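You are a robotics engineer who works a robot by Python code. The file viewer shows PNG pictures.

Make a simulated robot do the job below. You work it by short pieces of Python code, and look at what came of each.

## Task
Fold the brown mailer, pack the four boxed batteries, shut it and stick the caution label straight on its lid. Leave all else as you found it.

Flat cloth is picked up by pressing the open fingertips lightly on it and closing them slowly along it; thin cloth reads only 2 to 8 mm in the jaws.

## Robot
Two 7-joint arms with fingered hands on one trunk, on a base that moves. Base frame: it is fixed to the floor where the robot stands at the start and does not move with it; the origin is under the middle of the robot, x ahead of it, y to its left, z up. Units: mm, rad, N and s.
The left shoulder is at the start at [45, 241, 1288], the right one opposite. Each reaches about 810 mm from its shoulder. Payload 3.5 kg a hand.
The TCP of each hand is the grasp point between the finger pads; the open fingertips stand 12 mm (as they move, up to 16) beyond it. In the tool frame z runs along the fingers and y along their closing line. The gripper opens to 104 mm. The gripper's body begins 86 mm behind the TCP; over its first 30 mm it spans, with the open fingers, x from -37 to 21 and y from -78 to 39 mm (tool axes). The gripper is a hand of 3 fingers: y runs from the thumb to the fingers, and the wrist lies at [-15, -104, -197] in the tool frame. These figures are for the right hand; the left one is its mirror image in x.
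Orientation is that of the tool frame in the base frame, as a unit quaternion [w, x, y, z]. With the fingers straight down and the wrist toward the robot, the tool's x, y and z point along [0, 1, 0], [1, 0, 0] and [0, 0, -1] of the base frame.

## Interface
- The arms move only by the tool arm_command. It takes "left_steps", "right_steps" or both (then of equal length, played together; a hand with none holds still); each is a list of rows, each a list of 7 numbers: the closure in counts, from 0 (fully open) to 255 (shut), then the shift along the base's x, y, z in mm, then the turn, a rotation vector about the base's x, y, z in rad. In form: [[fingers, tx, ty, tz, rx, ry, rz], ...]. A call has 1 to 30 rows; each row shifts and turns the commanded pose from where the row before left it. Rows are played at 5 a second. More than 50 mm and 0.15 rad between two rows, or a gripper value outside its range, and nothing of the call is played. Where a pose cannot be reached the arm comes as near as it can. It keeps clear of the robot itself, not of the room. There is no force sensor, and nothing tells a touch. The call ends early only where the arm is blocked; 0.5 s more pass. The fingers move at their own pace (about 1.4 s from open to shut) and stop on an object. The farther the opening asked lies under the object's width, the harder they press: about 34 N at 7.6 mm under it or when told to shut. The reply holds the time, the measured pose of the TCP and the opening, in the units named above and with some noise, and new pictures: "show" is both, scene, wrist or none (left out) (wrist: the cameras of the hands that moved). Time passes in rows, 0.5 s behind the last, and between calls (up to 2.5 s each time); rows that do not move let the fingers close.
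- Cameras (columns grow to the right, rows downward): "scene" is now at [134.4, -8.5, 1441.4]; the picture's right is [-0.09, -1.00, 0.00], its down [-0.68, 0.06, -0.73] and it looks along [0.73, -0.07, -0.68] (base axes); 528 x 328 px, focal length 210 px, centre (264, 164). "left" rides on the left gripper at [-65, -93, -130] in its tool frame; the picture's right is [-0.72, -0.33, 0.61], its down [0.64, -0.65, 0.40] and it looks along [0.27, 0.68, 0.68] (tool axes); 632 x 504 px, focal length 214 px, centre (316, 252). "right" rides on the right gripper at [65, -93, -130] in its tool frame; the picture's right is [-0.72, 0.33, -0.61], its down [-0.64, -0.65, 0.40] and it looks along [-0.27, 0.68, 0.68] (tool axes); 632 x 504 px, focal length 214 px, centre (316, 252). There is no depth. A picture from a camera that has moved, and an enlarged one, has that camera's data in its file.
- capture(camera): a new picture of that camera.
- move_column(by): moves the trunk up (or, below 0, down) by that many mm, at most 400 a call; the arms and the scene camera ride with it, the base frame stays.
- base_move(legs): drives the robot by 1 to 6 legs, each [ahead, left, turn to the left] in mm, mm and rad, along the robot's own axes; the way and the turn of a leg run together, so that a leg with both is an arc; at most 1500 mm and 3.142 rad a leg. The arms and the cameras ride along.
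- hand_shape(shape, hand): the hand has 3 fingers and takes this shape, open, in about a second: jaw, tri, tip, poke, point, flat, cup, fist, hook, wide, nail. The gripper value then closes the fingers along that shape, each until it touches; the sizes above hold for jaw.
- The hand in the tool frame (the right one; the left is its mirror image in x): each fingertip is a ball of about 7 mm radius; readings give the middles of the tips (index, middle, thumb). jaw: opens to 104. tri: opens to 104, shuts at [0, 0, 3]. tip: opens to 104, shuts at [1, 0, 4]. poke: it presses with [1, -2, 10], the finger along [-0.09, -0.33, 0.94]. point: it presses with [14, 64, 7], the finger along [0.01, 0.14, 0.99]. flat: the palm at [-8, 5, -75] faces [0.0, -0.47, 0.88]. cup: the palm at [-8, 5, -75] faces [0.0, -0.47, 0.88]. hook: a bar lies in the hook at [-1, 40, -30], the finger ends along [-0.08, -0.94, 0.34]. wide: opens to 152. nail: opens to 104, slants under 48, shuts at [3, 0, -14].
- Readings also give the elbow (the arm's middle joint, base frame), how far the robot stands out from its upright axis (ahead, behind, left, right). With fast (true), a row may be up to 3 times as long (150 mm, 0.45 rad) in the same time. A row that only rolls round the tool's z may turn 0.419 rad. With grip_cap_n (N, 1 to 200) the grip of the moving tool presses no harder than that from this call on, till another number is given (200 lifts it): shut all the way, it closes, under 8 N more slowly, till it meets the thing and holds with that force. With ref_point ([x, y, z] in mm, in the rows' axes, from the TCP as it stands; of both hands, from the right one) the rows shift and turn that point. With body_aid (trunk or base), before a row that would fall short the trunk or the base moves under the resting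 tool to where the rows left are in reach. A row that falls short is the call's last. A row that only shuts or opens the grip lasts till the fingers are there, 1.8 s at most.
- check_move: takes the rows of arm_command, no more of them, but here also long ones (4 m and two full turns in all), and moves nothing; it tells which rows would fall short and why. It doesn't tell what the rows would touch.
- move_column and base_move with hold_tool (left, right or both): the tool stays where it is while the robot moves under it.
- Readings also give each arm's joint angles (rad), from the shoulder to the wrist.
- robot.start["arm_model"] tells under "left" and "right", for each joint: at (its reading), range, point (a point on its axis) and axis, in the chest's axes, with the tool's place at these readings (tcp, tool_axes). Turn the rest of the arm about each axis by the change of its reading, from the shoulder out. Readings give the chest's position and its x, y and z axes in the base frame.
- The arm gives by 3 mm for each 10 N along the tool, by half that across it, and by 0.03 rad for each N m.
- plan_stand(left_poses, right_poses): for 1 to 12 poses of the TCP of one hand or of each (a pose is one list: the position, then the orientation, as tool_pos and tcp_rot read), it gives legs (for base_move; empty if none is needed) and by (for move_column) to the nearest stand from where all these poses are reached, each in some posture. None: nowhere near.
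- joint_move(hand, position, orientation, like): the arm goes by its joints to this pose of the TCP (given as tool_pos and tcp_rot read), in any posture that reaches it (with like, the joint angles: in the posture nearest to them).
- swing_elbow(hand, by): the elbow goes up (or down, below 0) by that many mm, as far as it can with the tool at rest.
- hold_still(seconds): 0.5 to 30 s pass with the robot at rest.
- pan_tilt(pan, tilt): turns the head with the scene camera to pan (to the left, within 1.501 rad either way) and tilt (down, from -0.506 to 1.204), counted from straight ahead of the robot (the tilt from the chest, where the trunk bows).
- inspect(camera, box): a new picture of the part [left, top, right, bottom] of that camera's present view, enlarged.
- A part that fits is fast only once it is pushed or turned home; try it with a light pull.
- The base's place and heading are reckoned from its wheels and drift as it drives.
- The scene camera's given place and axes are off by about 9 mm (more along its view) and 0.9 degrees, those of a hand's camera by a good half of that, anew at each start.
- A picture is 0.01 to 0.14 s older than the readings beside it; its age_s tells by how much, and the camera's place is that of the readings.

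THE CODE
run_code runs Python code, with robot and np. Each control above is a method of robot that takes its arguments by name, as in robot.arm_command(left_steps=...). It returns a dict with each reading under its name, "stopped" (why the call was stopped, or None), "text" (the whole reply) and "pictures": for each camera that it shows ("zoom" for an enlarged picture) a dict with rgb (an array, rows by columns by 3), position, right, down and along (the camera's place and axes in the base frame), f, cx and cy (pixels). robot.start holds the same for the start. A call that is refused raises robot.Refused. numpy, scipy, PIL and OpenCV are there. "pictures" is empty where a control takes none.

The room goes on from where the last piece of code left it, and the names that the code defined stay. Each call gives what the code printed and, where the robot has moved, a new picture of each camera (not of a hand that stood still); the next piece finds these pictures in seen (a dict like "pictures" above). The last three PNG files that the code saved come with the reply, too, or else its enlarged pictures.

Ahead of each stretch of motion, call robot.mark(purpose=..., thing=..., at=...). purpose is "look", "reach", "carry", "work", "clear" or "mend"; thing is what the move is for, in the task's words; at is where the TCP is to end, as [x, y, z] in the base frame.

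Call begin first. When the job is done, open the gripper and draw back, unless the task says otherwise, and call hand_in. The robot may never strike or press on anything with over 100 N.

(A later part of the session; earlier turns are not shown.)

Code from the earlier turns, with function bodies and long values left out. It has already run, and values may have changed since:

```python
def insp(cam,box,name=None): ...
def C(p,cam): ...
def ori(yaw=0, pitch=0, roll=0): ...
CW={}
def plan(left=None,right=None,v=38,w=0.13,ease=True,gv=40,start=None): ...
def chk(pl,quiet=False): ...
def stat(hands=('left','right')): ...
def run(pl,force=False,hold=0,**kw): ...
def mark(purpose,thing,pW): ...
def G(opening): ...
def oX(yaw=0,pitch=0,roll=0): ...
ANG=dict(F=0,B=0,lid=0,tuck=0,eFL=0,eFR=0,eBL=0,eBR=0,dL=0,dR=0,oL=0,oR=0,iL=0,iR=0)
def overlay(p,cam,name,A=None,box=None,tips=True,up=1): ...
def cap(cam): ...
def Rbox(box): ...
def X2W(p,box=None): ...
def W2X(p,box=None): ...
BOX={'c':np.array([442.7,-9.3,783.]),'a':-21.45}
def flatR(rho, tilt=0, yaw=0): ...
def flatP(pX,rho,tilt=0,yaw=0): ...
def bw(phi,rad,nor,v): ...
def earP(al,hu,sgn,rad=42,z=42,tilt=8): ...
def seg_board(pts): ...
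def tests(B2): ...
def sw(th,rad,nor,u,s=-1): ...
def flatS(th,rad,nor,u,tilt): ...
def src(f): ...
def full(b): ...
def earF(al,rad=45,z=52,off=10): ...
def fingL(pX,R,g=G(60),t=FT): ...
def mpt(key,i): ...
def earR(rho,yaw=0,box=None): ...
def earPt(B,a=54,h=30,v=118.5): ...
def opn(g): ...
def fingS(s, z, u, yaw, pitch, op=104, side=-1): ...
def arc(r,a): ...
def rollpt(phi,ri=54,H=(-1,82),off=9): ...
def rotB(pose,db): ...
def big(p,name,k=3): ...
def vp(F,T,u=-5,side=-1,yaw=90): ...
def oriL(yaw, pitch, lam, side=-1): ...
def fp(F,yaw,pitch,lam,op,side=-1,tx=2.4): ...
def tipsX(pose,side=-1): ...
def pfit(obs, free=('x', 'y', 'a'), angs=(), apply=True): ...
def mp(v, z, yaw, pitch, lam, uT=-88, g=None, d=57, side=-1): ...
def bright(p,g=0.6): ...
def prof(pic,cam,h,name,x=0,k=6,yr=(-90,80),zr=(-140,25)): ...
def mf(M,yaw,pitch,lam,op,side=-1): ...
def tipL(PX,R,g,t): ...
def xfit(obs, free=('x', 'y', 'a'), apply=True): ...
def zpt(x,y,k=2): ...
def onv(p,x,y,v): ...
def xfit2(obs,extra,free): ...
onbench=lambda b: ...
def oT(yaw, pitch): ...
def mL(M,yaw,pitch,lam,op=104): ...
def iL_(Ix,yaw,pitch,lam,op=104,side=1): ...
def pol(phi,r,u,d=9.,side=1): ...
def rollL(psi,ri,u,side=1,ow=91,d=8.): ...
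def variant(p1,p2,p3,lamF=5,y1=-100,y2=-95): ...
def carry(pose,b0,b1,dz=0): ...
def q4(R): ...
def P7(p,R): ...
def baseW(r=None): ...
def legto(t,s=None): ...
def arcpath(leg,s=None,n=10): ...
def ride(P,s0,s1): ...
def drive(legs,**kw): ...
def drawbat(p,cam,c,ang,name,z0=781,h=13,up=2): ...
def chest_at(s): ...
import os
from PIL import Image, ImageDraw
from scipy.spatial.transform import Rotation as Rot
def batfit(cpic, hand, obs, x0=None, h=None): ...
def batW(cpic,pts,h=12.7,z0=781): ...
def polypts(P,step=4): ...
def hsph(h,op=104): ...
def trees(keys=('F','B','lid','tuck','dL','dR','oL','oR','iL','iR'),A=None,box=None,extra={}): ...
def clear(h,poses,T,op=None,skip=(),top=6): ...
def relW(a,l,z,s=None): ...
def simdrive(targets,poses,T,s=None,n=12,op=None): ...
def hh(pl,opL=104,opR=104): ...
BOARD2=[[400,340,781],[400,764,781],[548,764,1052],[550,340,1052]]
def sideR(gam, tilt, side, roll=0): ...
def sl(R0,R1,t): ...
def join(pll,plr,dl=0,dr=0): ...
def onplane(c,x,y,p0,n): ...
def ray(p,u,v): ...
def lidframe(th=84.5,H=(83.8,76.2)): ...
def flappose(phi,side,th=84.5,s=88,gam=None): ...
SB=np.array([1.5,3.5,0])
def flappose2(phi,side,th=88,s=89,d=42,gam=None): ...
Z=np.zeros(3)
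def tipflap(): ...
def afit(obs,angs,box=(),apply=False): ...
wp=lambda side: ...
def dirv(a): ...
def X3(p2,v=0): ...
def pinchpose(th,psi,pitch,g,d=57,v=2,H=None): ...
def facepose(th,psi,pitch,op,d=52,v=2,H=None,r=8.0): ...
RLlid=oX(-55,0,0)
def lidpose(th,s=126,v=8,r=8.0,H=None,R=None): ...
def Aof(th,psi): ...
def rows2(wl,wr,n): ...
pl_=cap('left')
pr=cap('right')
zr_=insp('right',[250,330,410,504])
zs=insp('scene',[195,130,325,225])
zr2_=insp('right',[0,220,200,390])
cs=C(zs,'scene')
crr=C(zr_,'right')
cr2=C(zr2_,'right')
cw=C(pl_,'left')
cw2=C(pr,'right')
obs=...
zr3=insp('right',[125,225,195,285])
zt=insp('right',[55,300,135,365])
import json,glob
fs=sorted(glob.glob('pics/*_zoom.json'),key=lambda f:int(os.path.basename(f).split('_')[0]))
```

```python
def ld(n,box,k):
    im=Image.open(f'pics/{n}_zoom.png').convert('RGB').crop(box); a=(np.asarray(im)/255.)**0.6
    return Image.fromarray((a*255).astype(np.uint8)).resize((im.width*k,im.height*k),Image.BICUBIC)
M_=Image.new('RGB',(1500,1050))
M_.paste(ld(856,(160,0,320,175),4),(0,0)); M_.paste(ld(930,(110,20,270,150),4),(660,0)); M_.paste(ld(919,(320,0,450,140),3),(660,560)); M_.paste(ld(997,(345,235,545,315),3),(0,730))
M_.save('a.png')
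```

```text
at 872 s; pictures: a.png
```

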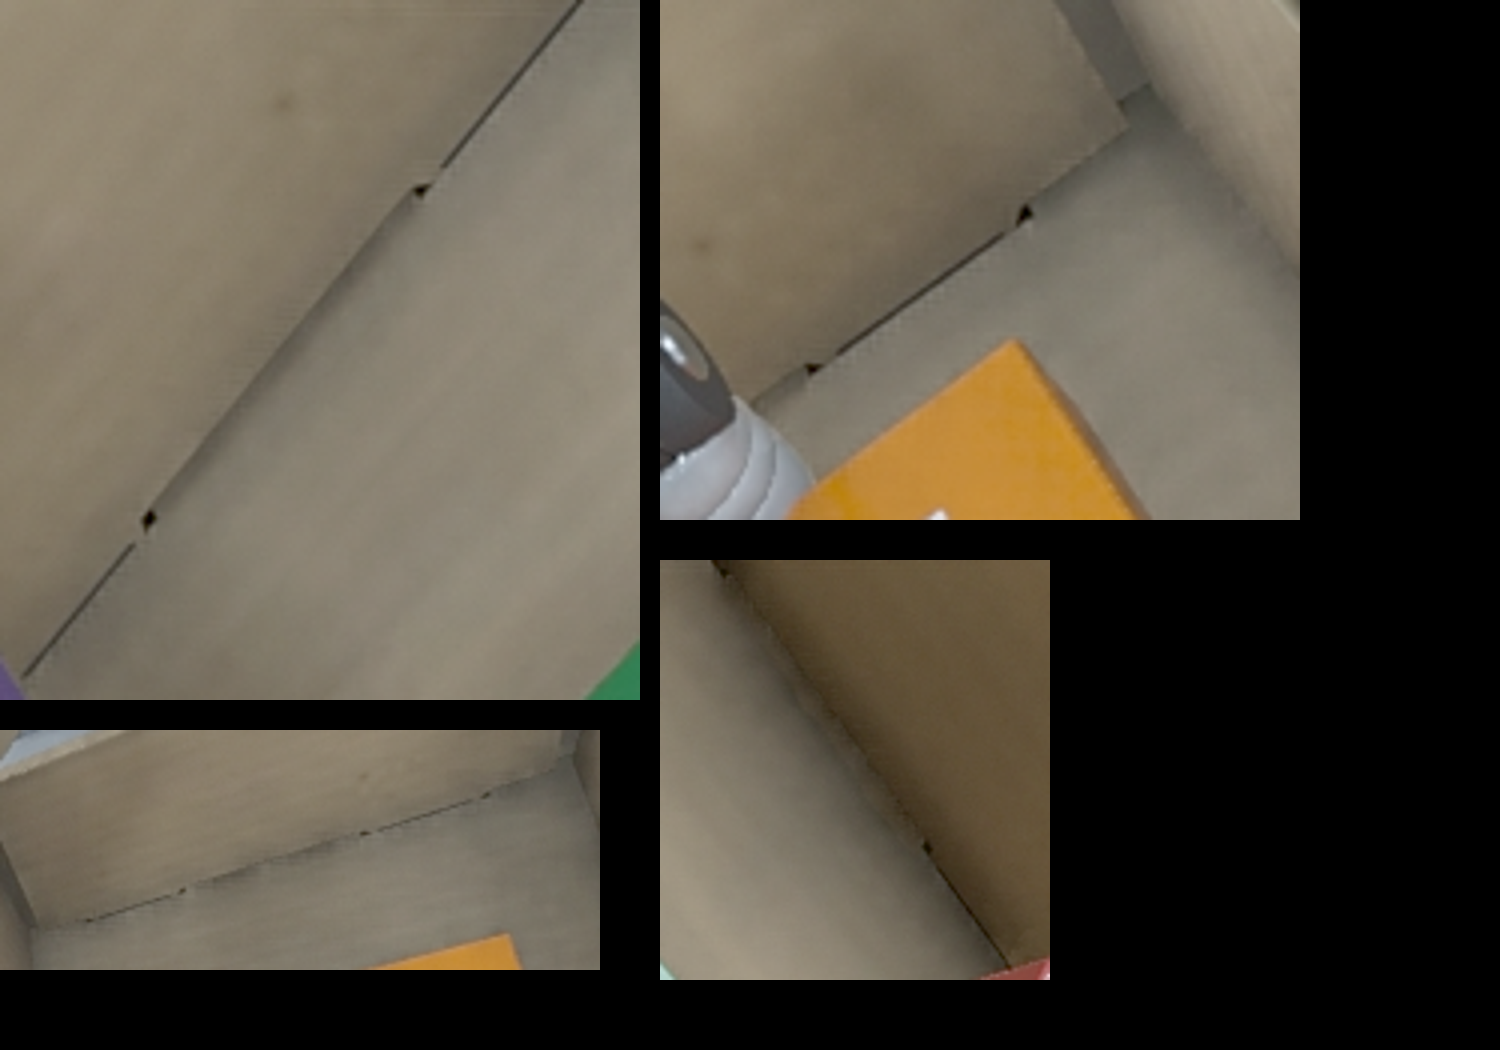

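```python
def hsph(h,op=104):
    k=np.clip(op/104,0,1); L=lambda a,b:np.array(a,float)*(1-k)+np.array(b,float)*k
    S=[('tipT',L((0,-7,3),(0,-60,2)),7),('t1',L((0,-12,-16),(0,-58,-16)),9.5),('t1',L((0,-16,-31),(0,-55,-32)),10),('t2',L((0,-23,-48),(0,-50,-48)),12.5),('t3',L((0,-15,-67),(0,-33,-70)),16)]
    for nm,x in (('I',6),('M',-11.5)):
        S+=[('tip'+nm,L((x,5,4),(x,59,3)),7),('f1',L((x,14,-9),(x,63,-12)),8),('f1',L((x,25,-30),(x,63,-36)),9.5),('f2',L((x,28,-52),(x,48,-57)),10.5),('knuckle',(x,31,-77),13)]
    S+=[('palm',(-5,20,-95),24),('palm',(-8,-8,-108),28),('body',(-8,-40,-122),33),('body2',(-12,-72,-158),38),('wrist',(-15,-104,-197),50),('cam',(65,-93,-130),24),('camarm',(35,-105,-160),18)]
    m=-1 if h=='left' else 1
    return [(n,np.array([m*c[0],c[1],c[2]],float),r) for n,c,r in S]
def wallpts(al,ga,ht,L,r=7.5):
    O=np.array([121.,-1]); A=O+79*dirv(al); B=A+7*dirv((al+ga)/2)
    return O+ht*dirv(al)+r*dirv(al-90), B+L*dirv(ga)+r*dirv(ga-90)
def wallpose(al,ga,ht,L,u=-40,lam=28,extra=0,r=7.5):
    T,F=wallpts(al,ga,ht,L,r); d=F-T; span=np.linalg.norm(d)
    y=np.array([0,-d[0],d[1]])/span; z0=np.array([0,y[2],-y[1]]); l=np.radians(lam)
    z=z0*np.cos(l)+np.array([1,0,0])*np.sin(l); x=np.cross(y,z)
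    RX=Rot.from_matrix(np.array([x,y,z]).T); M=(T+F)/2
    return X2W(np.array([u,-M[0],M[1]])-RX.apply([0,0,3.5])),Rbox(BOX)*RX,G(span-14+extra),np.degrees(np.arctan2(y[2],y[1])),span-14
WS=[(60.6,177,62,55),(74,189,61,54),(85,203,58,51),(91,222,53,47),(91,240,49,43),(90.5,255,46,39),(90,266,44,36)]
ANG.update(dL=76,dR=75,lid=-1.5,tuck=43,B=84.5,oR=60.6,iR=116.4)
for s_ in WS:
    p,R,g,pi,op=wallpose(*s_)
    A=dict(ANG); A.update(oR=s_[0],iR=s_[1]-s_[0])
    print(s_,W2X(p).round(0),round(pi),round(op),clear('right',[(p,R,g)],trees(A=A),op=op,skip=('tipI','tipM','tipT'),top=4))
print(oriL(-90,18,8,1).as_matrix().round(2).T)
```

```text
(60.6, 177, 62, 55) [ -42. -132.   69.] 32 52 [(2.2, 0, ('t1', 'oR')), (6.0, 0, ('t1', 'iR')), (12.5, 0, ('f1', 'iR')), (19.4, 0, ('t2', 'iR'))]
(74, 189, 61, 54) [ -42. -115.   70.] 21 52 [(3.0, 0, ('t1', 'oR')), (6.9, 0, ('t1', 'iR')), (12.5, 0, ('f1', 'iR')), (19.2, 0, ('t2', 'oR'))]
(85, 203, 58, 51) [ -42. -104.   65.] 12 48 [(3.8, 0, ('t1', 'oR')), (8.5, 0, ('t1', 'iR')), (12.3, 0, ('f1', 'iR')), (17.6, 0, ('t2', 'oR'))]
(91, 222, 53, 47) [ -42. -101.   57.] 3 40 [(3.5, 0, ('t1', 'oR')), (9.1, 0, ('t1', 'iR')), (11.9, 0, ('f1', 'iR')), (13.9, 0, ('t2', 'oR'))]
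(91, 240, 49, 43) [ -42. -106.   50.] -3 29 [(2.5, 0, ('t1', 'oR')), (7.5, 0, ('t1', 'iR')), (10.5, 0, ('t2', 'oR')), (11.1, 0, ('f1', 'iR'))]
(90.5, 255, 46, 39) [ -42. -112.   47.] -3 18 [(2.7, 0, ('t1', 'oR')), (8.1, 0, ('f2', 'F')), (8.3, 0, ('t1', 'iR')), (10.0, 0, ('f1', 'iR'))]
(90, 266, 44, 36) [ -42. -116.   46.] 0 10 [(3.9, 0, ('t1', 'oR')), (8.4, 0, ('f1', 'iR')), (8.5, 0, ('f2', 'F')), (9.1, 0, ('t1', 'iR'))]
[[ 0.99  0.04  0.13]
 [-0.   -0.95  0.31]
 [ 0.14 -0.31 -0.94]]
at 872 s; pictures: none, as the robot has not moved
```

```python
rs=[(101,99,30,50,51,9),(92,94,30,50,51,12),(87,80,32,50,52,17),(84,62,35,50,52,24)]
rightA=[facepose(t,ps,pi,op,d=d,r=7) for t,ps,pi,op,d,r in rs]
leftA=[lidpose(t,r=r) for t,ps,pi,op,d,r in rs]
plA=rows2(leftA,rightA,[1,2,2,2])
p0,R0,g0,_,op0=wallpose(*WS[0],extra=26)
pre=(p0-R0.apply([0,0,26]),R0,g0)
rel=facepose(84,54,35,50,d=92,r=9)
Rw=oX(-90,15,0)
rightB=[rel,(X2W([-45,-60,235]),sl(rel[1],R0,0.4),G(62)),(X2W([-58,-130,130]),sl(rel[1],R0,0.88),g0),pre]
leftB=[(X2W([132,110,218]),RLlid,255),(X2W([105,180,215]),RLlid,255),(X2W([10,185,195]),sl(RLlid,Rw,0.5),255),(X2W([-30,110,165]),Rw,255)]
plB=plan(left=leftB,right=rightB,start={'left':plA['left'][-1],'right':plA['right'][-1]})
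pl={h:plA[h]+plB[h] for h in plA}
print(len(pl['left']))
Tn=trees(A=ANG,extra={'board':BOARD2})
print(clear('right',plB['right'][2:],Tn),clear('left',plB['left'],Tn,op=0),hh(pl,0,60))
print([W2X(a[0]).round(0).tolist() for a in pl['right']])
chk(pl)
```

```text
33
[(-5.5, 0, ('tipM', 'tuck')), (-5.2, 1, ('tipI', 'tuck')), (2.2, 0, ('f1', 'tuck')), (7.6, 9, ('tipT', 'tuck')), (13.8, 9, ('t1', 'tuck')), (14.7, 20, ('tipT', 'oR'))] [(8.6, 0, ('t1', 'lid')), (8.9, 0, ('t1', 'tuck')), (13.1, 0, ('t2', 'tuck')), (16.8, 0, ('t2', 'lid')), (16.8, 0, ('tipT', 'lid')), (18.9, 0, ('tipI', 'lid'))] (6.8, 6, 'cam', 'knuckle')
[[-21.0, 2.0, 195.0], [-10.0, 2.0, 202.0], [1.0, 2.0, 210.0], [9.0, 2.0, 218.0], [17.0, 2.0, 226.0], [26.0, 2.0, 233.0], [35.0, 2.0, 240.0], [36.0, 1.0, 244.0], [38.0, -1.0, 250.0], [40.0, -4.0, 255.0], [41.0, -6.0, 260.0], [42.0, -8.0, 265.0], [43.0, -11.0, 269.0], [44.0, -13.0, 272.0], [44.0, -16.0, 275.0], [44.0, -18.0, 277.0], [44.0, -21.0, 278.0], [45.0, -23.0, 279.0], [45.0, -26.0, 280.0], [33.0, -34.0, 276.0], [-1.0, -43.0, 264.0], [-33.0, -52.0, 248.0], [-47.0, -65.0, 228.0], [-51.0, -80.0, 208.0], [-54.0, -97.0, 183.0], [-57.0, -114.0, 158.0], [-58.0, -126.0, 138.0], [-58.0, -132.0, 124.0], [-58.0, -136.0, 113.0], [-57.0, -140.0, 103.0], [-57.0, -142.0, 95.0], [-55.0, -144.0, 90.0], [-54.0, -144.0, 89.0]]
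check: every row is in reach
left fingertips at the last pose, as now bent (base frame): [[570.0, -465.0, 948.0], [581.0, -453.0, 941.0], [573.0, -457.0, 945.0]]
right fingertips at the last pose, as now bent (base frame): [[594.0, -684.0, 884.0], [609.0, -685.0, 890.0], [611.0, -739.0, 852.0]]
at 874 s; pictures: scene
```

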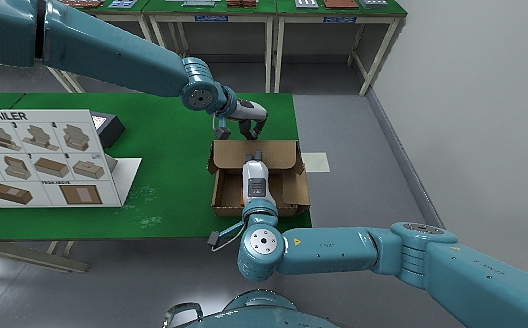

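```python
import types, builtins
def gnames(f):
    out=set()
    def rec(c):
        import dis
        for i in dis.get_instructions(c):
            if i.opname=='LOAD_GLOBAL': out.add(i.argval)
        for k in c.co_consts:
            if isinstance(k,types.CodeType): rec(k)
    rec(f.__code__); return out
use={}
for n,f in list(globals().items()):
    if isinstance(f,types.FunctionType) and f.__globals__ is globals():
        for g_ in gnames(f):
            v=globals().get(g_)
            if g_ in globals() and not isinstance(v,(types.FunctionType,types.ModuleType,type)): use.setdefault(g_,[]).append(n)
for k,v in use.items(): print(k,type(globals()[k]).__name__,v)
R0=Rot.from_matrix(np.array([[0,1,0],[1,0,0],[0,0,-1.]]).T)
print(ori(0,0,0).as_matrix().round(2).T.tolist(), ori(0,10,0).as_matrix().round(2).T.tolist(), oriL(-90,0,15,1).as_matrix().round(2).T.tolist())
stat()
```

```text
robot Robot ['insp', 'chk', 'run', 'mark', 'addview', 'sceneX', 'cap', 'drive']
ST dict ['sync', 'upd', 'chestW', 'poseW', 'tipsW', 'stat', 'baseW', 'flappose2']
CMD dict ['sync']
OW ndarray ['W2B', 'B2W']
RW Rotation ['W2B', 'B2W', 'camW', 'chestW', 'poseW', 'torows', 'q4']
yr tuple ['px2w']
xr tuple ['px2w']
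CAL dict ['res', 'C', 'BA']
obs list ['res']
base dict ['res']
sig dict ['res', 'BA']
AM dict ['fk', 'ik']
R0 Rotation ['ori', 'ypr']
CW dict ['syncW', 'plan', 'chk', 'stat', 'run', 'drive', 'join', 'rows2']
OB list ['addview', 'BA']
FP dict ['addview', 'BA']
ZB float64 ['addview', 'BA']
TSc list ['addview']
BOX dict ['camX', 'X2W', 'W2X', 'oX', 'fit', 'efit', 'flatR', 'earR', 'rotB', 'oriL', 'pfit', 'mp', 'xfit', 'xfit2', 'oT', 'sideR', 'flappose', 'afit', 'flappose2', 'lidpose', 'wallpose']
ANG dict ['model', 'pan3', 'fit', 'efit', 'pfit', 'afit', 'tipflap', 'Aof']
THO ndarray ['fwo']
FP0 ndarray ['flatP', 'tests']
TH float ['baseW']
TIPS dict ['flappose', 'lidpose']
HM ndarray ['pinchpose', 'facepose', 'lidpose']
RLlid Rotation ['lidpose']
[[0.0, 1.0, 0.0], [1.0, 0.0, 0.0], [0.0, 0.0, -1.0]] [[0.0, 1.0, 0.0], [0.98, 0.0, 0.17], [0.17, 0.0, -0.98]] [[0.97, -0.0, 0.26], [-0.0, -1.0, -0.0], [0.26, -0.0, -0.97]]
left p [502.8 -85.7 987.4] ypr [-55.4   0.    0.1] err [-0.2 -2.2  2.3] rot err [ 0.  -0.1 -0.2] open 0.0 tips [[-2.2, -4.1, 1.8], [11.7, 5.7, 6.2], [6.9, -0.9, 1.2]] q [ 1.98  0.25 -2.37  1.58  1.76 -0.26  0.28] elbow [ 321.  193. 1349.]
right p [408.3 -89.7 964.3] ypr [-0.4 37.8  0.1] err [-1.  -0.8  0.8] rot err [-0.   0.2  0.1] open 49.8 tips [[5.8, 30.9, 3.7], [-11.3, 32.4, 3.6], [-0.1, -32.4, 3.6]] q [ 0.69  0.22 -1.51  1.98 -0.69 -1.69  1.4 ] elbow [ 206. -383. 1026.]
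at 874 s; pictures: none, as the robot has not moved
```

```python
rs=[(101,99,38,50,51,9),(92,94,38,50,51,13),(87,80,38,50,52,18),(84,62,38,50,52,24)]
rightA=[facepose(t,ps,pi,op,d=d,r=7) for t,ps,pi,op,d,r in rs]
leftA=[lidpose(t,r=r,v=v) for (t,ps,pi,op,d,r),v in zip(rs,(8,10,40,85))]
plA=rows2(leftA,rightA,[1,2,2,2])
pw0,Rw0,gw0,_,op0=wallpose(*WS[0],extra=26)
pre=(pw0-Rw0.apply([0,0,26]),Rw0,gw0)
rel=facepose(84,54,38,50,d=92,r=9)
RwL=oX(-90,15,0)
rightB=[rel,(X2W([-45,-60,235]),sl(rel[1],Rw0,0.4),G(62)),(X2W([-58,-130,130]),sl(rel[1],Rw0,0.88),gw0),pre]
leftB=[(X2W([110,175,215]),RLlid,255),(X2W([10,180,195]),sl(RLlid,RwL,0.5),255),(X2W([-30,110,165]),RwL,255)]
st={'left':plA['left'][-1],'right':plA['right'][-1]}
bl=plan(left=leftB,start=st)['left']; br=plan(right=rightB,start=st)['right']
n=max(len(bl),len(br)); bl=bl+[bl[-1]]*(n-len(bl)); br=br+[br[-1]]*(n-len(br))
pl={'left':plA['left']+bl,'right':plA['right']+br}
print(len(pl['left']))
print(clear('right',br[3:],Tn),clear('left',bl,Tn,op=0),hh(pl,0,60))
print([W2X(a[0]).round(0).tolist() for a in pl['right']])
chk(pl)
```

```text
20
[(14.2, 8, ('tipT', 'oR')), (16.1, 8, ('tipT', 'iR')), (23.7, 9, ('t1', 'oR')), (24.3, 8, ('t1', 'iR')), (26.3, 9, ('tipI', 'iR')), (33.5, 9, ('tipM', 'iR'))] [(7.9, 0, ('t1', 'lid')), (8.4, 0, ('t1', 'dL')), (8.7, 0, ('t1', 'tuck')), (14.7, 0, ('tipT', 'dL')), (15.5, 0, ('tipT', 'lid')), (17.5, 0, ('tipI', 'lid'))] (25.0, 2, 'cam', 'palm')
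[[-21.0, 2.0, 195.0], [-10.0, 2.0, 202.0], [1.0, 2.0, 210.0], [8.0, 2.0, 218.0], [16.0, 2.0, 227.0], [25.0, 2.0, 235.0], [34.0, 2.0, 243.0], [30.0, 2.0, 260.0], [8.0, 1.0, 276.0], [-5.0, -7.0, 271.0], [-21.0, -24.0, 261.0], [-36.0, -43.0, 248.0], [-45.0, -60.0, 235.0], [-49.0, -75.0, 218.0], [-53.0, -92.0, 196.0], [-55.0, -108.0, 171.0], [-57.0, -121.0, 148.0], [-58.0, -130.0, 131.0], [-57.0, -141.0, 99.0], [-54.0, -144.0, 89.0]]
check: every row is in reach
left fingertips at the last pose, as now bent (base frame): [[569.0, -458.0, 947.0], [586.0, -464.0, 946.0], [578.0, -458.0, 949.0]]
right fingertips at the last pose, as now bent (base frame): [[594.0, -684.0, 884.0], [610.0, -685.0, 891.0], [611.0, -738.0, 853.0]]
at 877 s; pictures: scene
```

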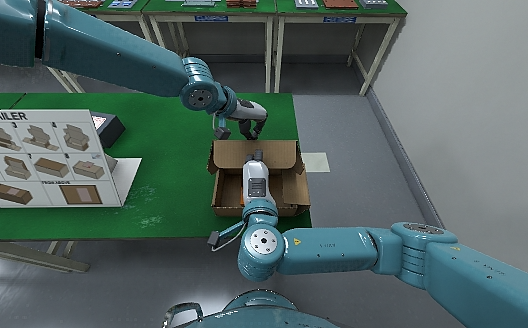

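```python
mark('mend','right side wall of the mailer',pre[0])
run(pl,grip_cap_n=15)
zs=insp('scene',[190,95,330,225]); big(bright(zs,0.7),'z1.png',2)
pl_=cap('left'); overlay(bright(pl_,0.7),'left','l.png',up=2)
pr=cap('right'); overlay(bright(pr,0.6),'right','r.png',up=2)
```

```text
left p [421.5  17.8 950.3] ypr [-90.5  15.1  -0. ] err [ 1.3 -1.   2.3] rot err [-0.1  0.  -0.2] open 0.0 tips [[-6.7, -1.3, 2.4], [10.7, 6.9, 5.7], [3.5, 0.3, 0.5]] q [ 1.4   0.87 -1.75  1.66  2.31 -0.7  -1.31] elbow [ 247.  351. 1213.]
right p [ 395.5 -235.4  871.7] ypr [ 73.7  35.1 -23.4] err [ 0.3 -0.7 -0.2] rot err [-0.1  0.1 -0.4] open 78.0 tips [[6.4, 45.0, 3.8], [-10.3, 44.9, 4.1], [0.1, -46.6, 3.0]] q [ 1.1   0.98 -1.94  1.74 -2.43 -0.44  2.95] elbow [ 194. -579. 1164.]
at 887 s; pictures: scene, right, left, z1.png, l.png, r.png
```

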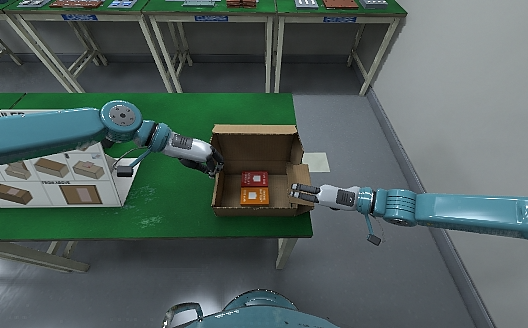

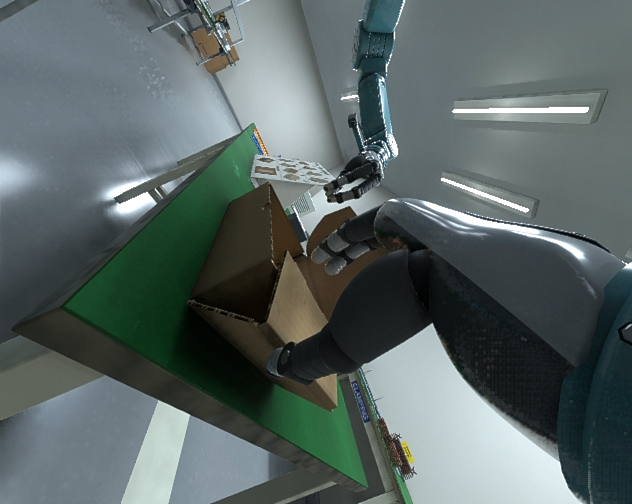

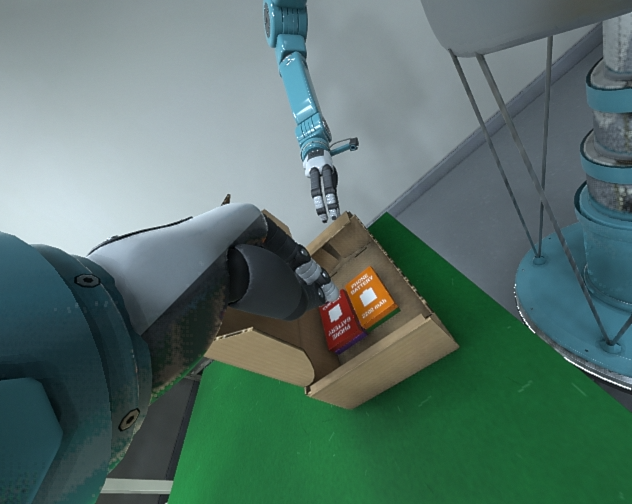

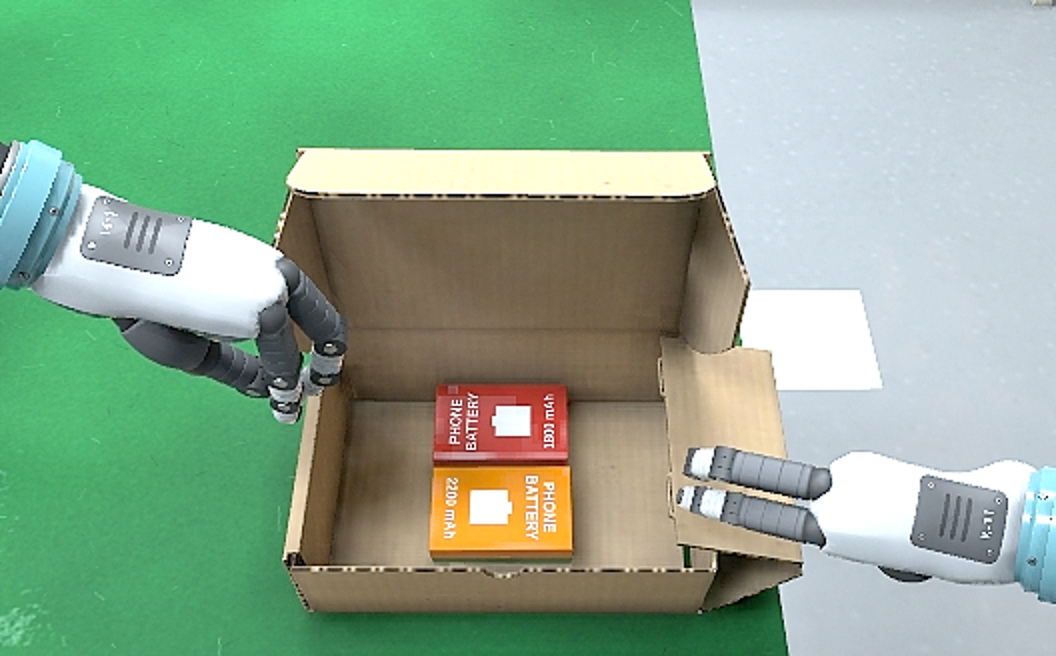

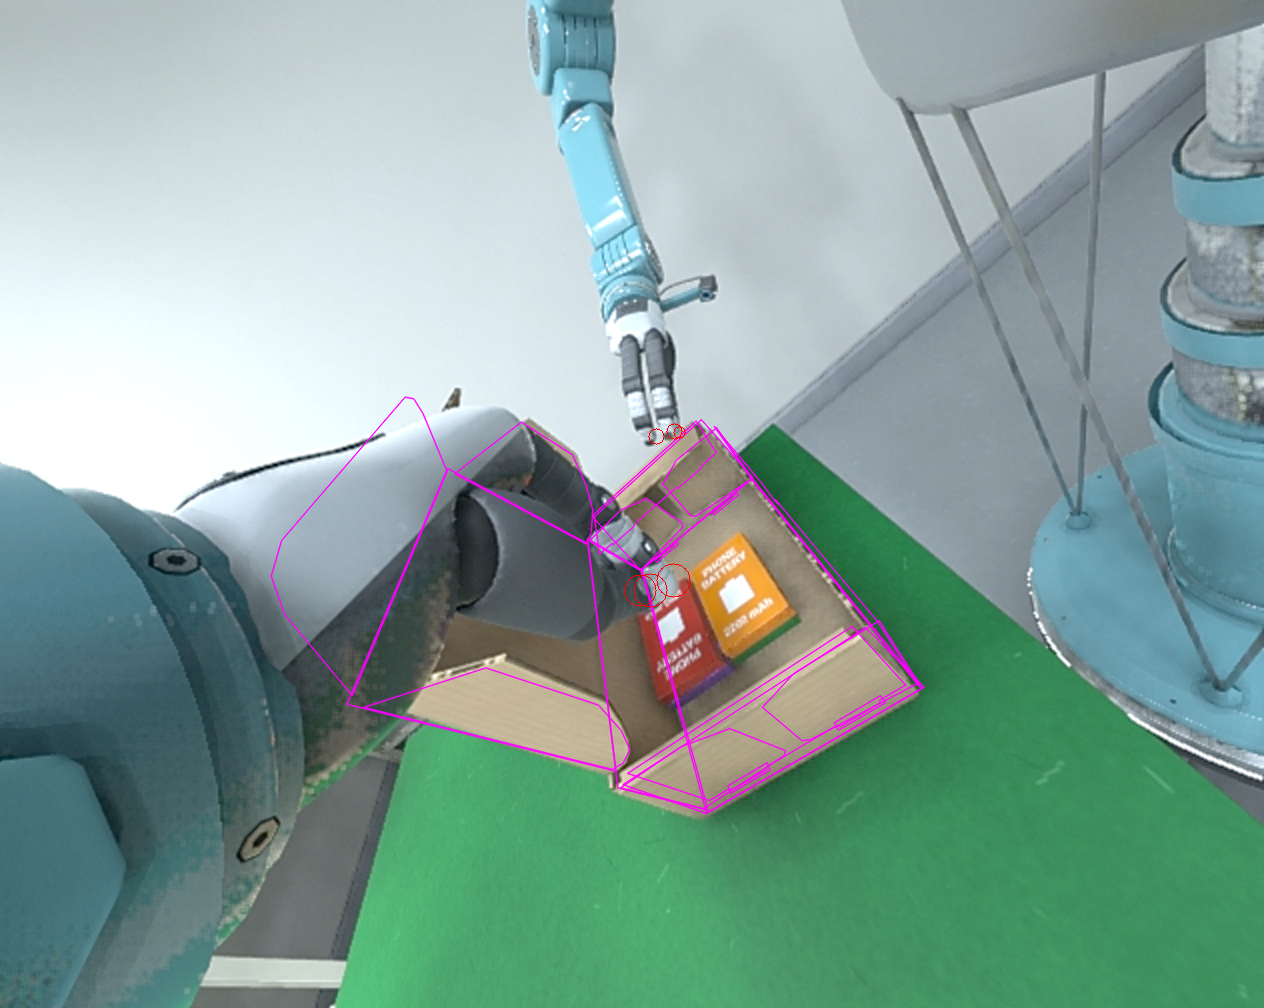

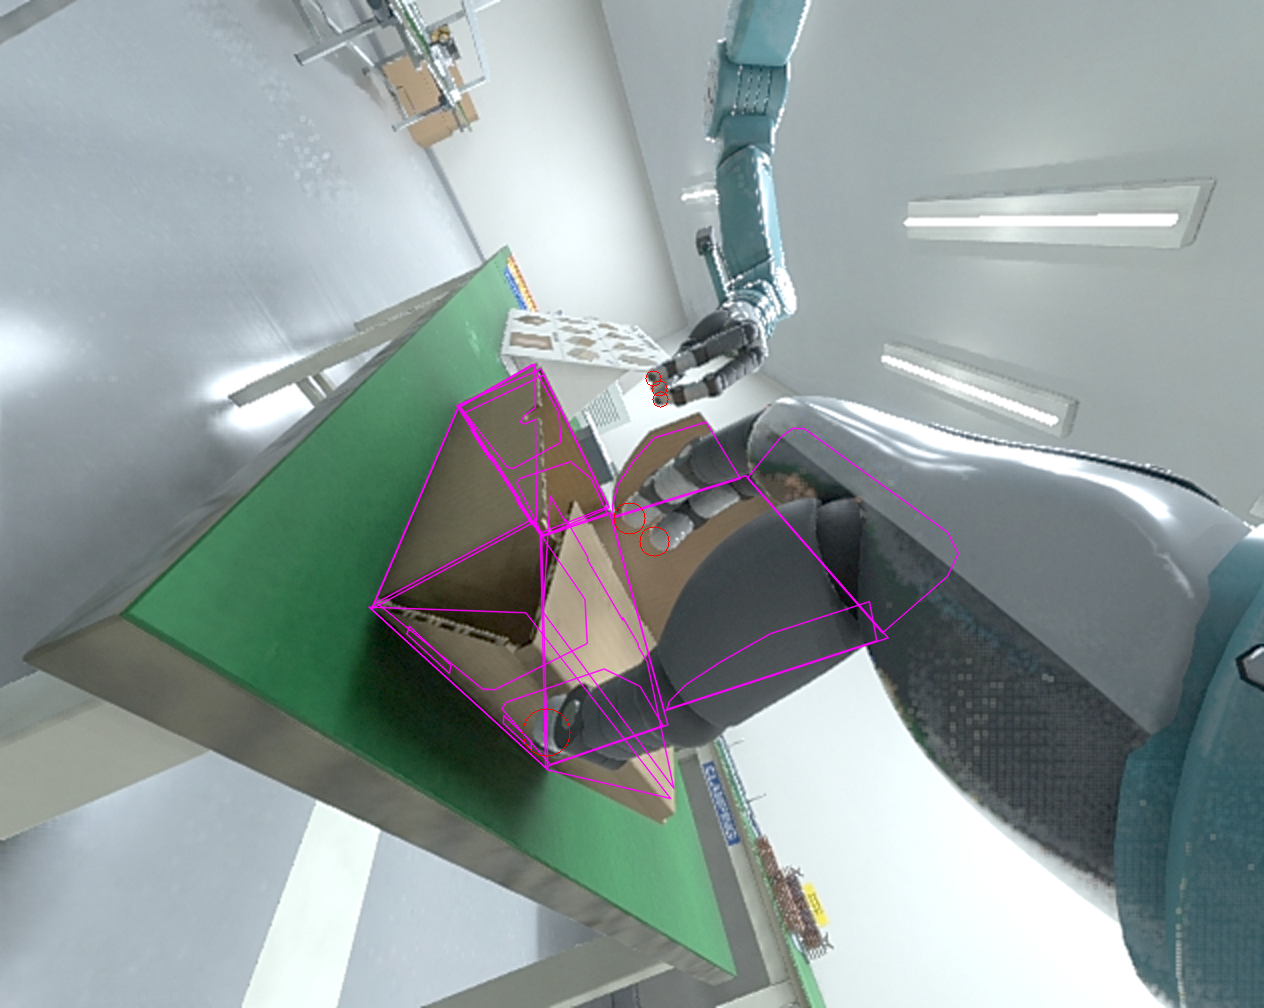

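```python
cs=C(zs,'scene'); cw=C(pl_,'left'); cw2=C(pr,'right')
ANG['tuck']=70
obs=[(cs,SB,(298,150),'lid',2),(cs,SB,(711,153),'lid',1),(cs,SB,(749,280),'dR',5),(cs,SB,(735,345),'dR',4),(cs,SB,(325,193),'tuck',4),(cs,SB,(678,197),'tuck',3),
(cs,SB,(291,568),'F',7),(cs,SB,(712,571),'F',1),(cs,SB,(311,610),None,[-78.5,121,-2]),(cs,SB,(702,612),None,[-78.5,-121,-2]),(cs,SB,(349,400),None,[77.5,113,0]),(cs,SB,(802,569),'oR',1),(cs,SB,(771,353),'oR',2),(cs,SB,(678,545),'iR',1),(cs,SB,(660,338),'iR',10),(cs,SB,(678,330),'lid',0),
(cw2,Z,(516,648),'oR',1),(cw2,Z,(667,822),'oR',2),(cw2,Z,(576,503),'iR',1),(cw2,Z,(543,532),'F',1),(cw2,Z,(375,605),None,[-78.5,-121,-2]),(cw2,Z,(698,414),'dL',5),(cw,Z,(503,656),'dL',5),(cw,Z,(458,390),'tuck',2)]
A_,B_=afit(obs,['dL','dR','lid','tuck','B','F','oR','iR'],['u','v','a'],apply=True)
zl_=insp('left',[295,195,395,300]); big(bright(zl_,0.55),'l.png',2)
zr_=insp('right',[180,235,320,345]); big(bright(zr_,0.45),'r.png',2)
```

```text
{'dL': 75.6, 'dR': 72.5, 'lid': 0.6, 'tuck': 64.3, 'B': 85.8, 'F': 86.0, 'oR': 51.5, 'iR': 112.1, 'u': 450.0, 'v': -91.3, 'a': -0.2} res [ 1.5  0.7 -1.8  0.5  0.4  0.2 -0.4  0.1 -1.4 -0.5  0.  -1.4  0.4 -0.6  1.9 -1.9  0.3  1.8 -0.5  0.8  0.9 -1.2 -1.9  2.  -3.6 -2.9 -1.9 -1.8 -1.  -2.5 -0.   0.3 -3.6  0.3 -2.3  2.5 -1.1  0.  -1.2
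 -2.4 -4.9  3.3  2.4  0.8  1.7  1.2  1.8 -0. ]
at 891 s; pictures: l.png, r.png
```

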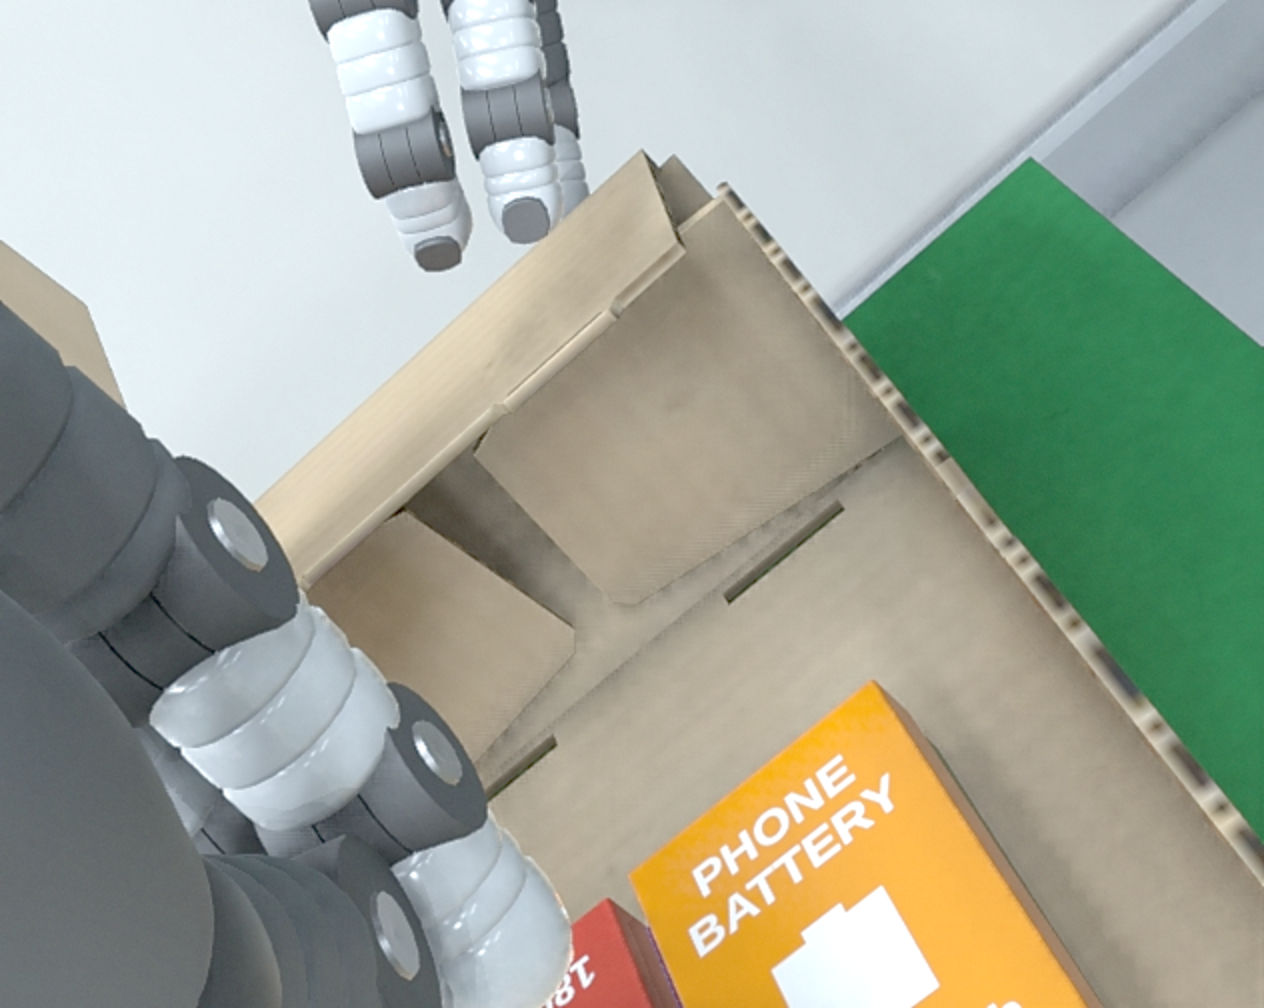

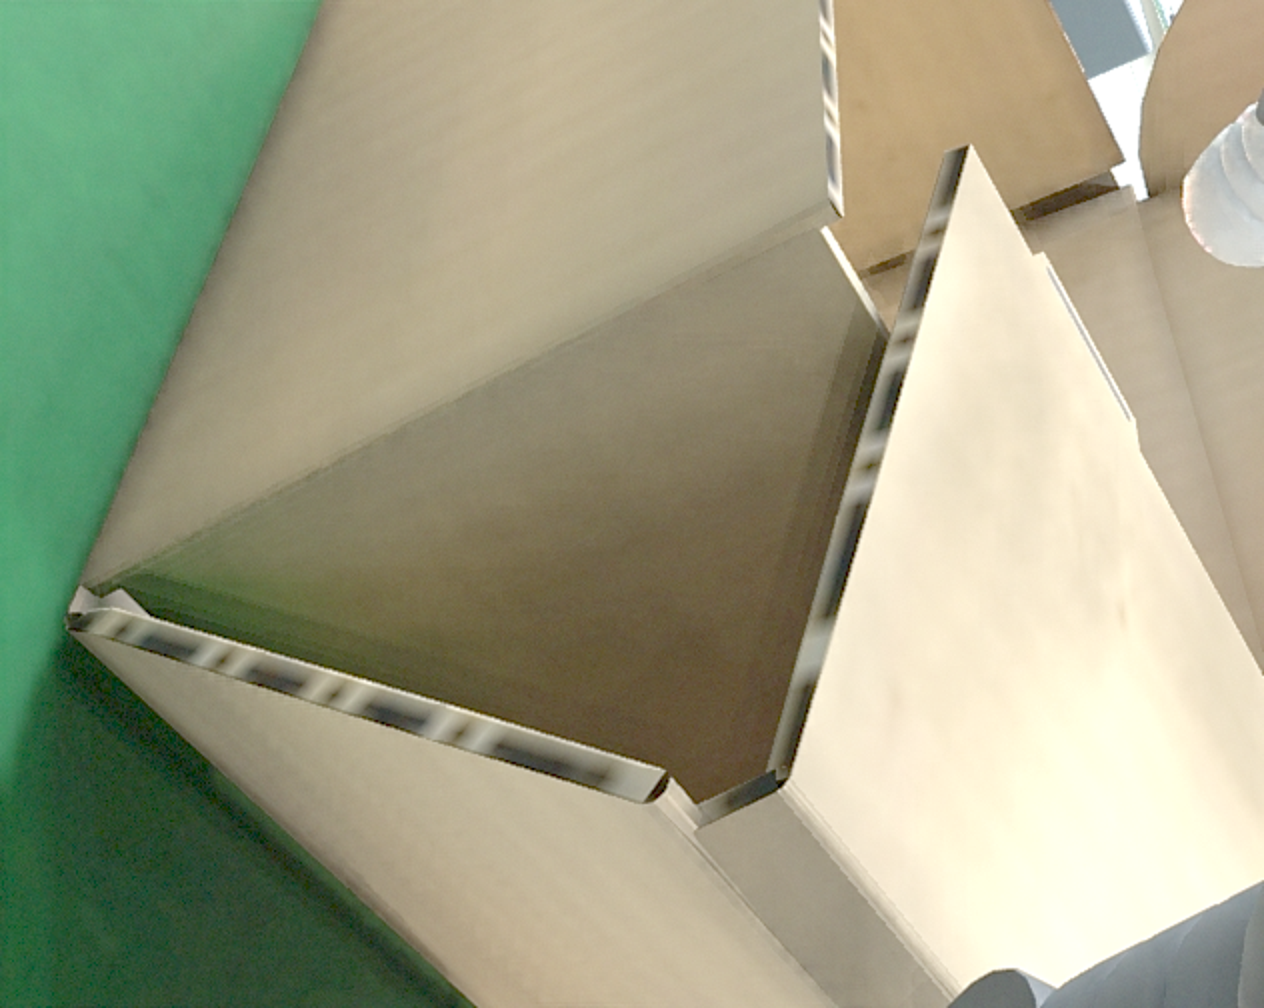

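```python
WS=[(52,164,70,55),(64,177,66,55),(76,190,62,54),(86,203,58,51),(91,222,53,47),(91,240,49,43),(90.5,255,46,39),(90,264,44,36)]
wps=[wallpose(*WS[0],extra=10)[:3]]+[wallpose(*s_)[:3] for s_ in WS[1:]]
for s_,w_ in zip(WS,wps):
    A=dict(ANG); A.update(oR=s_[0],iR=s_[1]-s_[0])
    print(s_,W2X(w_[0]).round(0),round(w_[2]),clear('right',[w_],trees(A=A),skip=('tipI','tipM','tipT'),top=3))
pl=rows2([CW['left']]*len(wps),wps,[2,2,2,2,2,2,1,1]); pl={'right':pl['right']}
chk(pl)
print([round(a[2]) for a in pl['right']])
```

```text
(52, 164, 70, 55) [ -42. -145.   72.] 100 [(7.9, 0, ('t1', 'oR')), (10.2, 0, ('t1', 'iR')), (14.5, 0, ('f1', 'iR'))]
(64, 177, 66, 55) [ -42. -129.   73.] 125 [(2.8, 0, ('t1', 'oR')), (5.7, 0, ('t1', 'iR')), (12.4, 0, ('f1', 'iR'))]
(76, 190, 62, 54) [ -42. -113.   71.] 128 [(3.0, 0, ('t1', 'oR')), (6.8, 0, ('t1', 'iR')), (12.4, 0, ('f1', 'iR'))]
(86, 203, 58, 51) [ -42. -102.   66.] 135 [(4.0, 0, ('t1', 'oR')), (8.7, 0, ('t1', 'iR')), (12.3, 0, ('f1', 'iR'))]
(91, 222, 53, 47) [ -42. -101.   57.] 156 [(3.5, 0, ('t1', 'oR')), (9.1, 0, ('t1', 'iR')), (11.9, 0, ('f1', 'iR'))]
(91, 240, 49, 43) [ -42. -106.   50.] 184 [(2.5, 0, ('t1', 'oR')), (7.5, 0, ('t1', 'iR')), (9.8, 0, ('f2', 'F'))]
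(90.5, 255, 46, 39) [ -42. -112.   47.] 211 [(2.7, 0, ('t1', 'oR')), (6.5, 0, ('f2', 'F')), (8.3, 0, ('t1', 'iR'))]
(90, 264, 44, 36) [ -42. -116.   46.] 226 [(4.2, 0, ('t1', 'oR')), (7.6, 0, ('f2', 'F')), (8.5, 0, ('f1', 'iR'))]
check: every row is in reach
right fingertips at the last pose, as now bent (base frame): [[597.0, -639.0, 824.0], [612.0, -636.0, 832.0], [622.0, -728.0, 826.0]]
[82, 100, 113, 125, 126, 128, 131, 135, 146, 156, 170, 184, 211, 226]
at 893 s; pictures: scene
```

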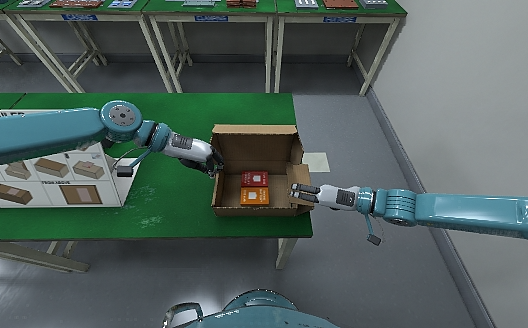

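```python
gs=[82,100,113,125,125,125,125,135,146,156]
part={'right':[(a[0],a[1],g_) for a,g_ in zip(pl['right'][:10],gs)]}
run(part,grip_cap_n=12)
zl_=insp('left',[295,195,395,300]); big(bright(zl_,0.55),'l.png',2)
zs=insp('scene',[205,145,335,225]); ANG.update(oR=91,iR=131); overlay(bright(zs,0.7),'scene','z1.png',up=2)
```

```text
right p [ 407.7 -189.7  855.6] ypr [ 87.1   6.9 -28.5] err [-0.4  2.1 16. ] rot err [ 3.1 -0.7  0.4] open 48.8 tips [[3.0, 32.6, 1.7], [-10.9, 24.4, 2.9], [1.1, -36.4, 2.8]] q [ 0.77  0.8  -1.34  1.89 -2.33  0.48  2.55] elbow [ 186. -539. 1098.]
at 901 s; pictures: scene, right, l.png, z1.png
```

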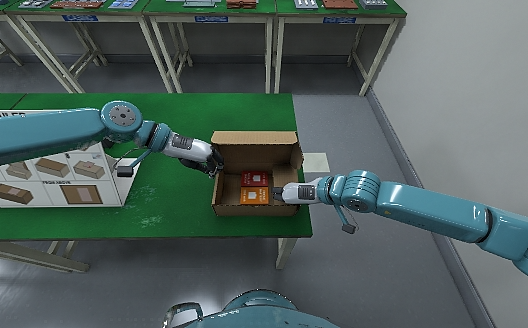

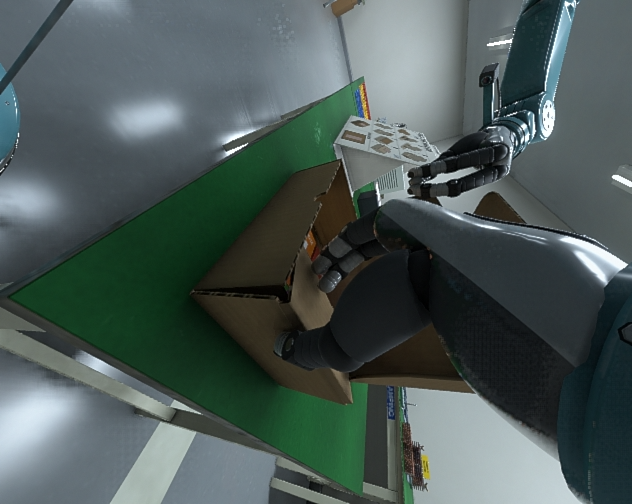

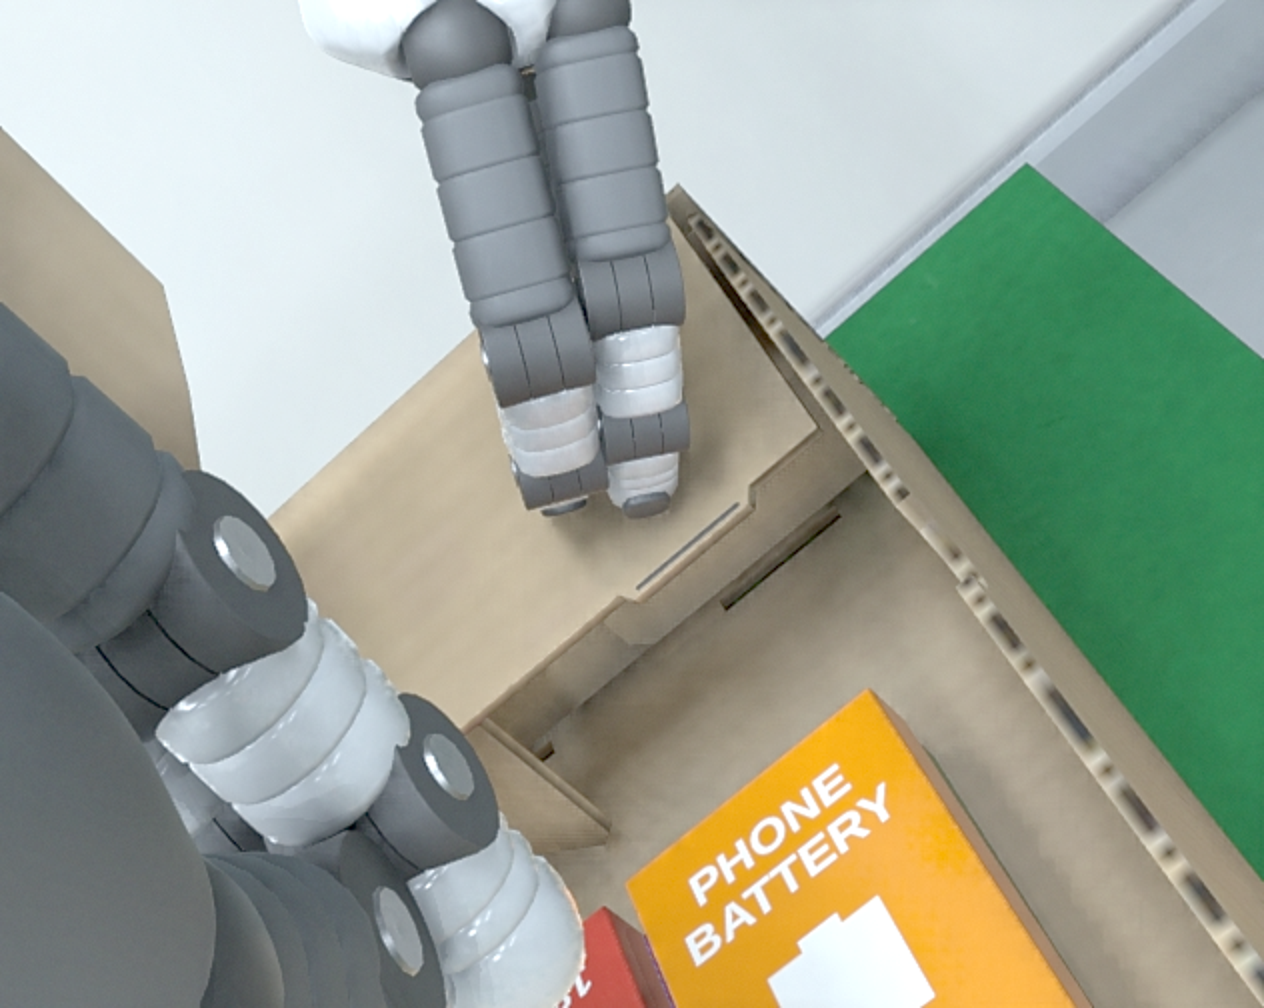

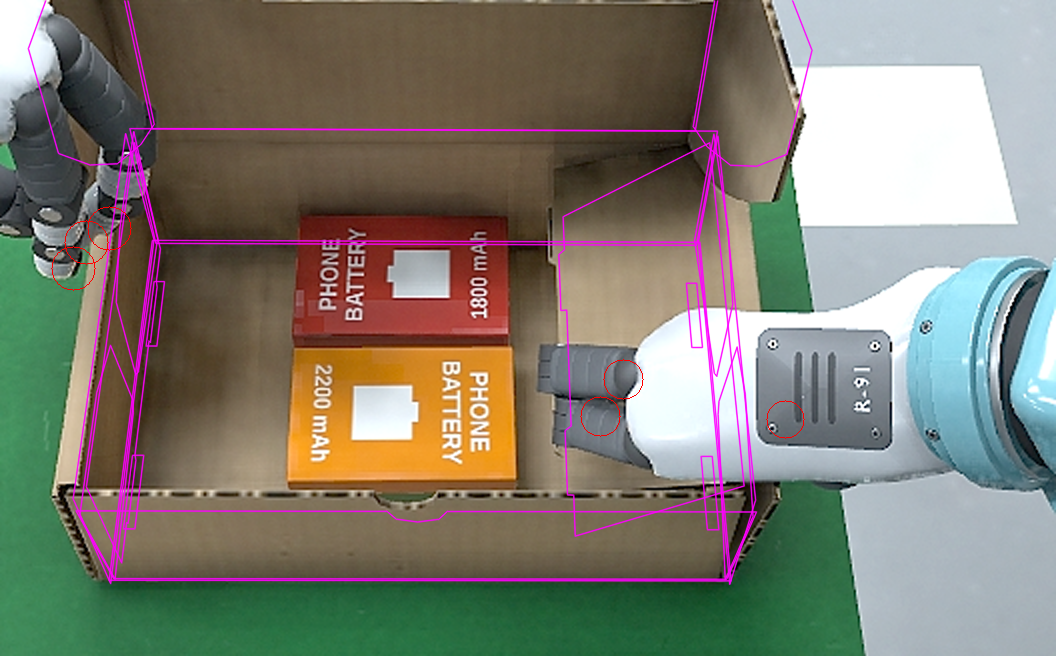

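```python
w1=wallpose(82,181,60,52)
print(W2X(w1[0]).round(1),w1[2:])
pl=rows2([CW['left']],[w1[:3]],[3]); pl={'right':pl['right']}
if chk(pl,quiet=True):
    run(pl,hold=1,grip_cap_n=30)
    zl_=insp('left',[295,195,395,300]); big(bright(zl_,0.55),'l.png',2)
    zr_=insp('right',[180,235,360,380]); big(bright(zr_,0.45),'r.png',2)
    zs=insp('scene',[205,145,335,225]); big(bright(zs,0.7),'z1.png',2)
```

```text
[ -41.6 -107.4   76. ] (119.59239851857932, np.float64(27.246801585550244), np.float64(55.225060996344126))
right p [ 408.8 -200.9  859.4] ypr [ 76.   29.8 -24.5] err [ 0.7 -2.3  0.4] rot err [-0.4  0.2 -0.4] open 56.5 tips [[6.4, 34.1, 4.7], [-10.9, 34.5, 3.7], [1.4, -38.1, 2.8]] q [ 1.25  0.82 -2.12  1.73 -1.98 -0.37  2.58] elbow [ 236. -548. 1170.]
at 910 s; pictures: scene, right, l.png, r.png, z1.png
```

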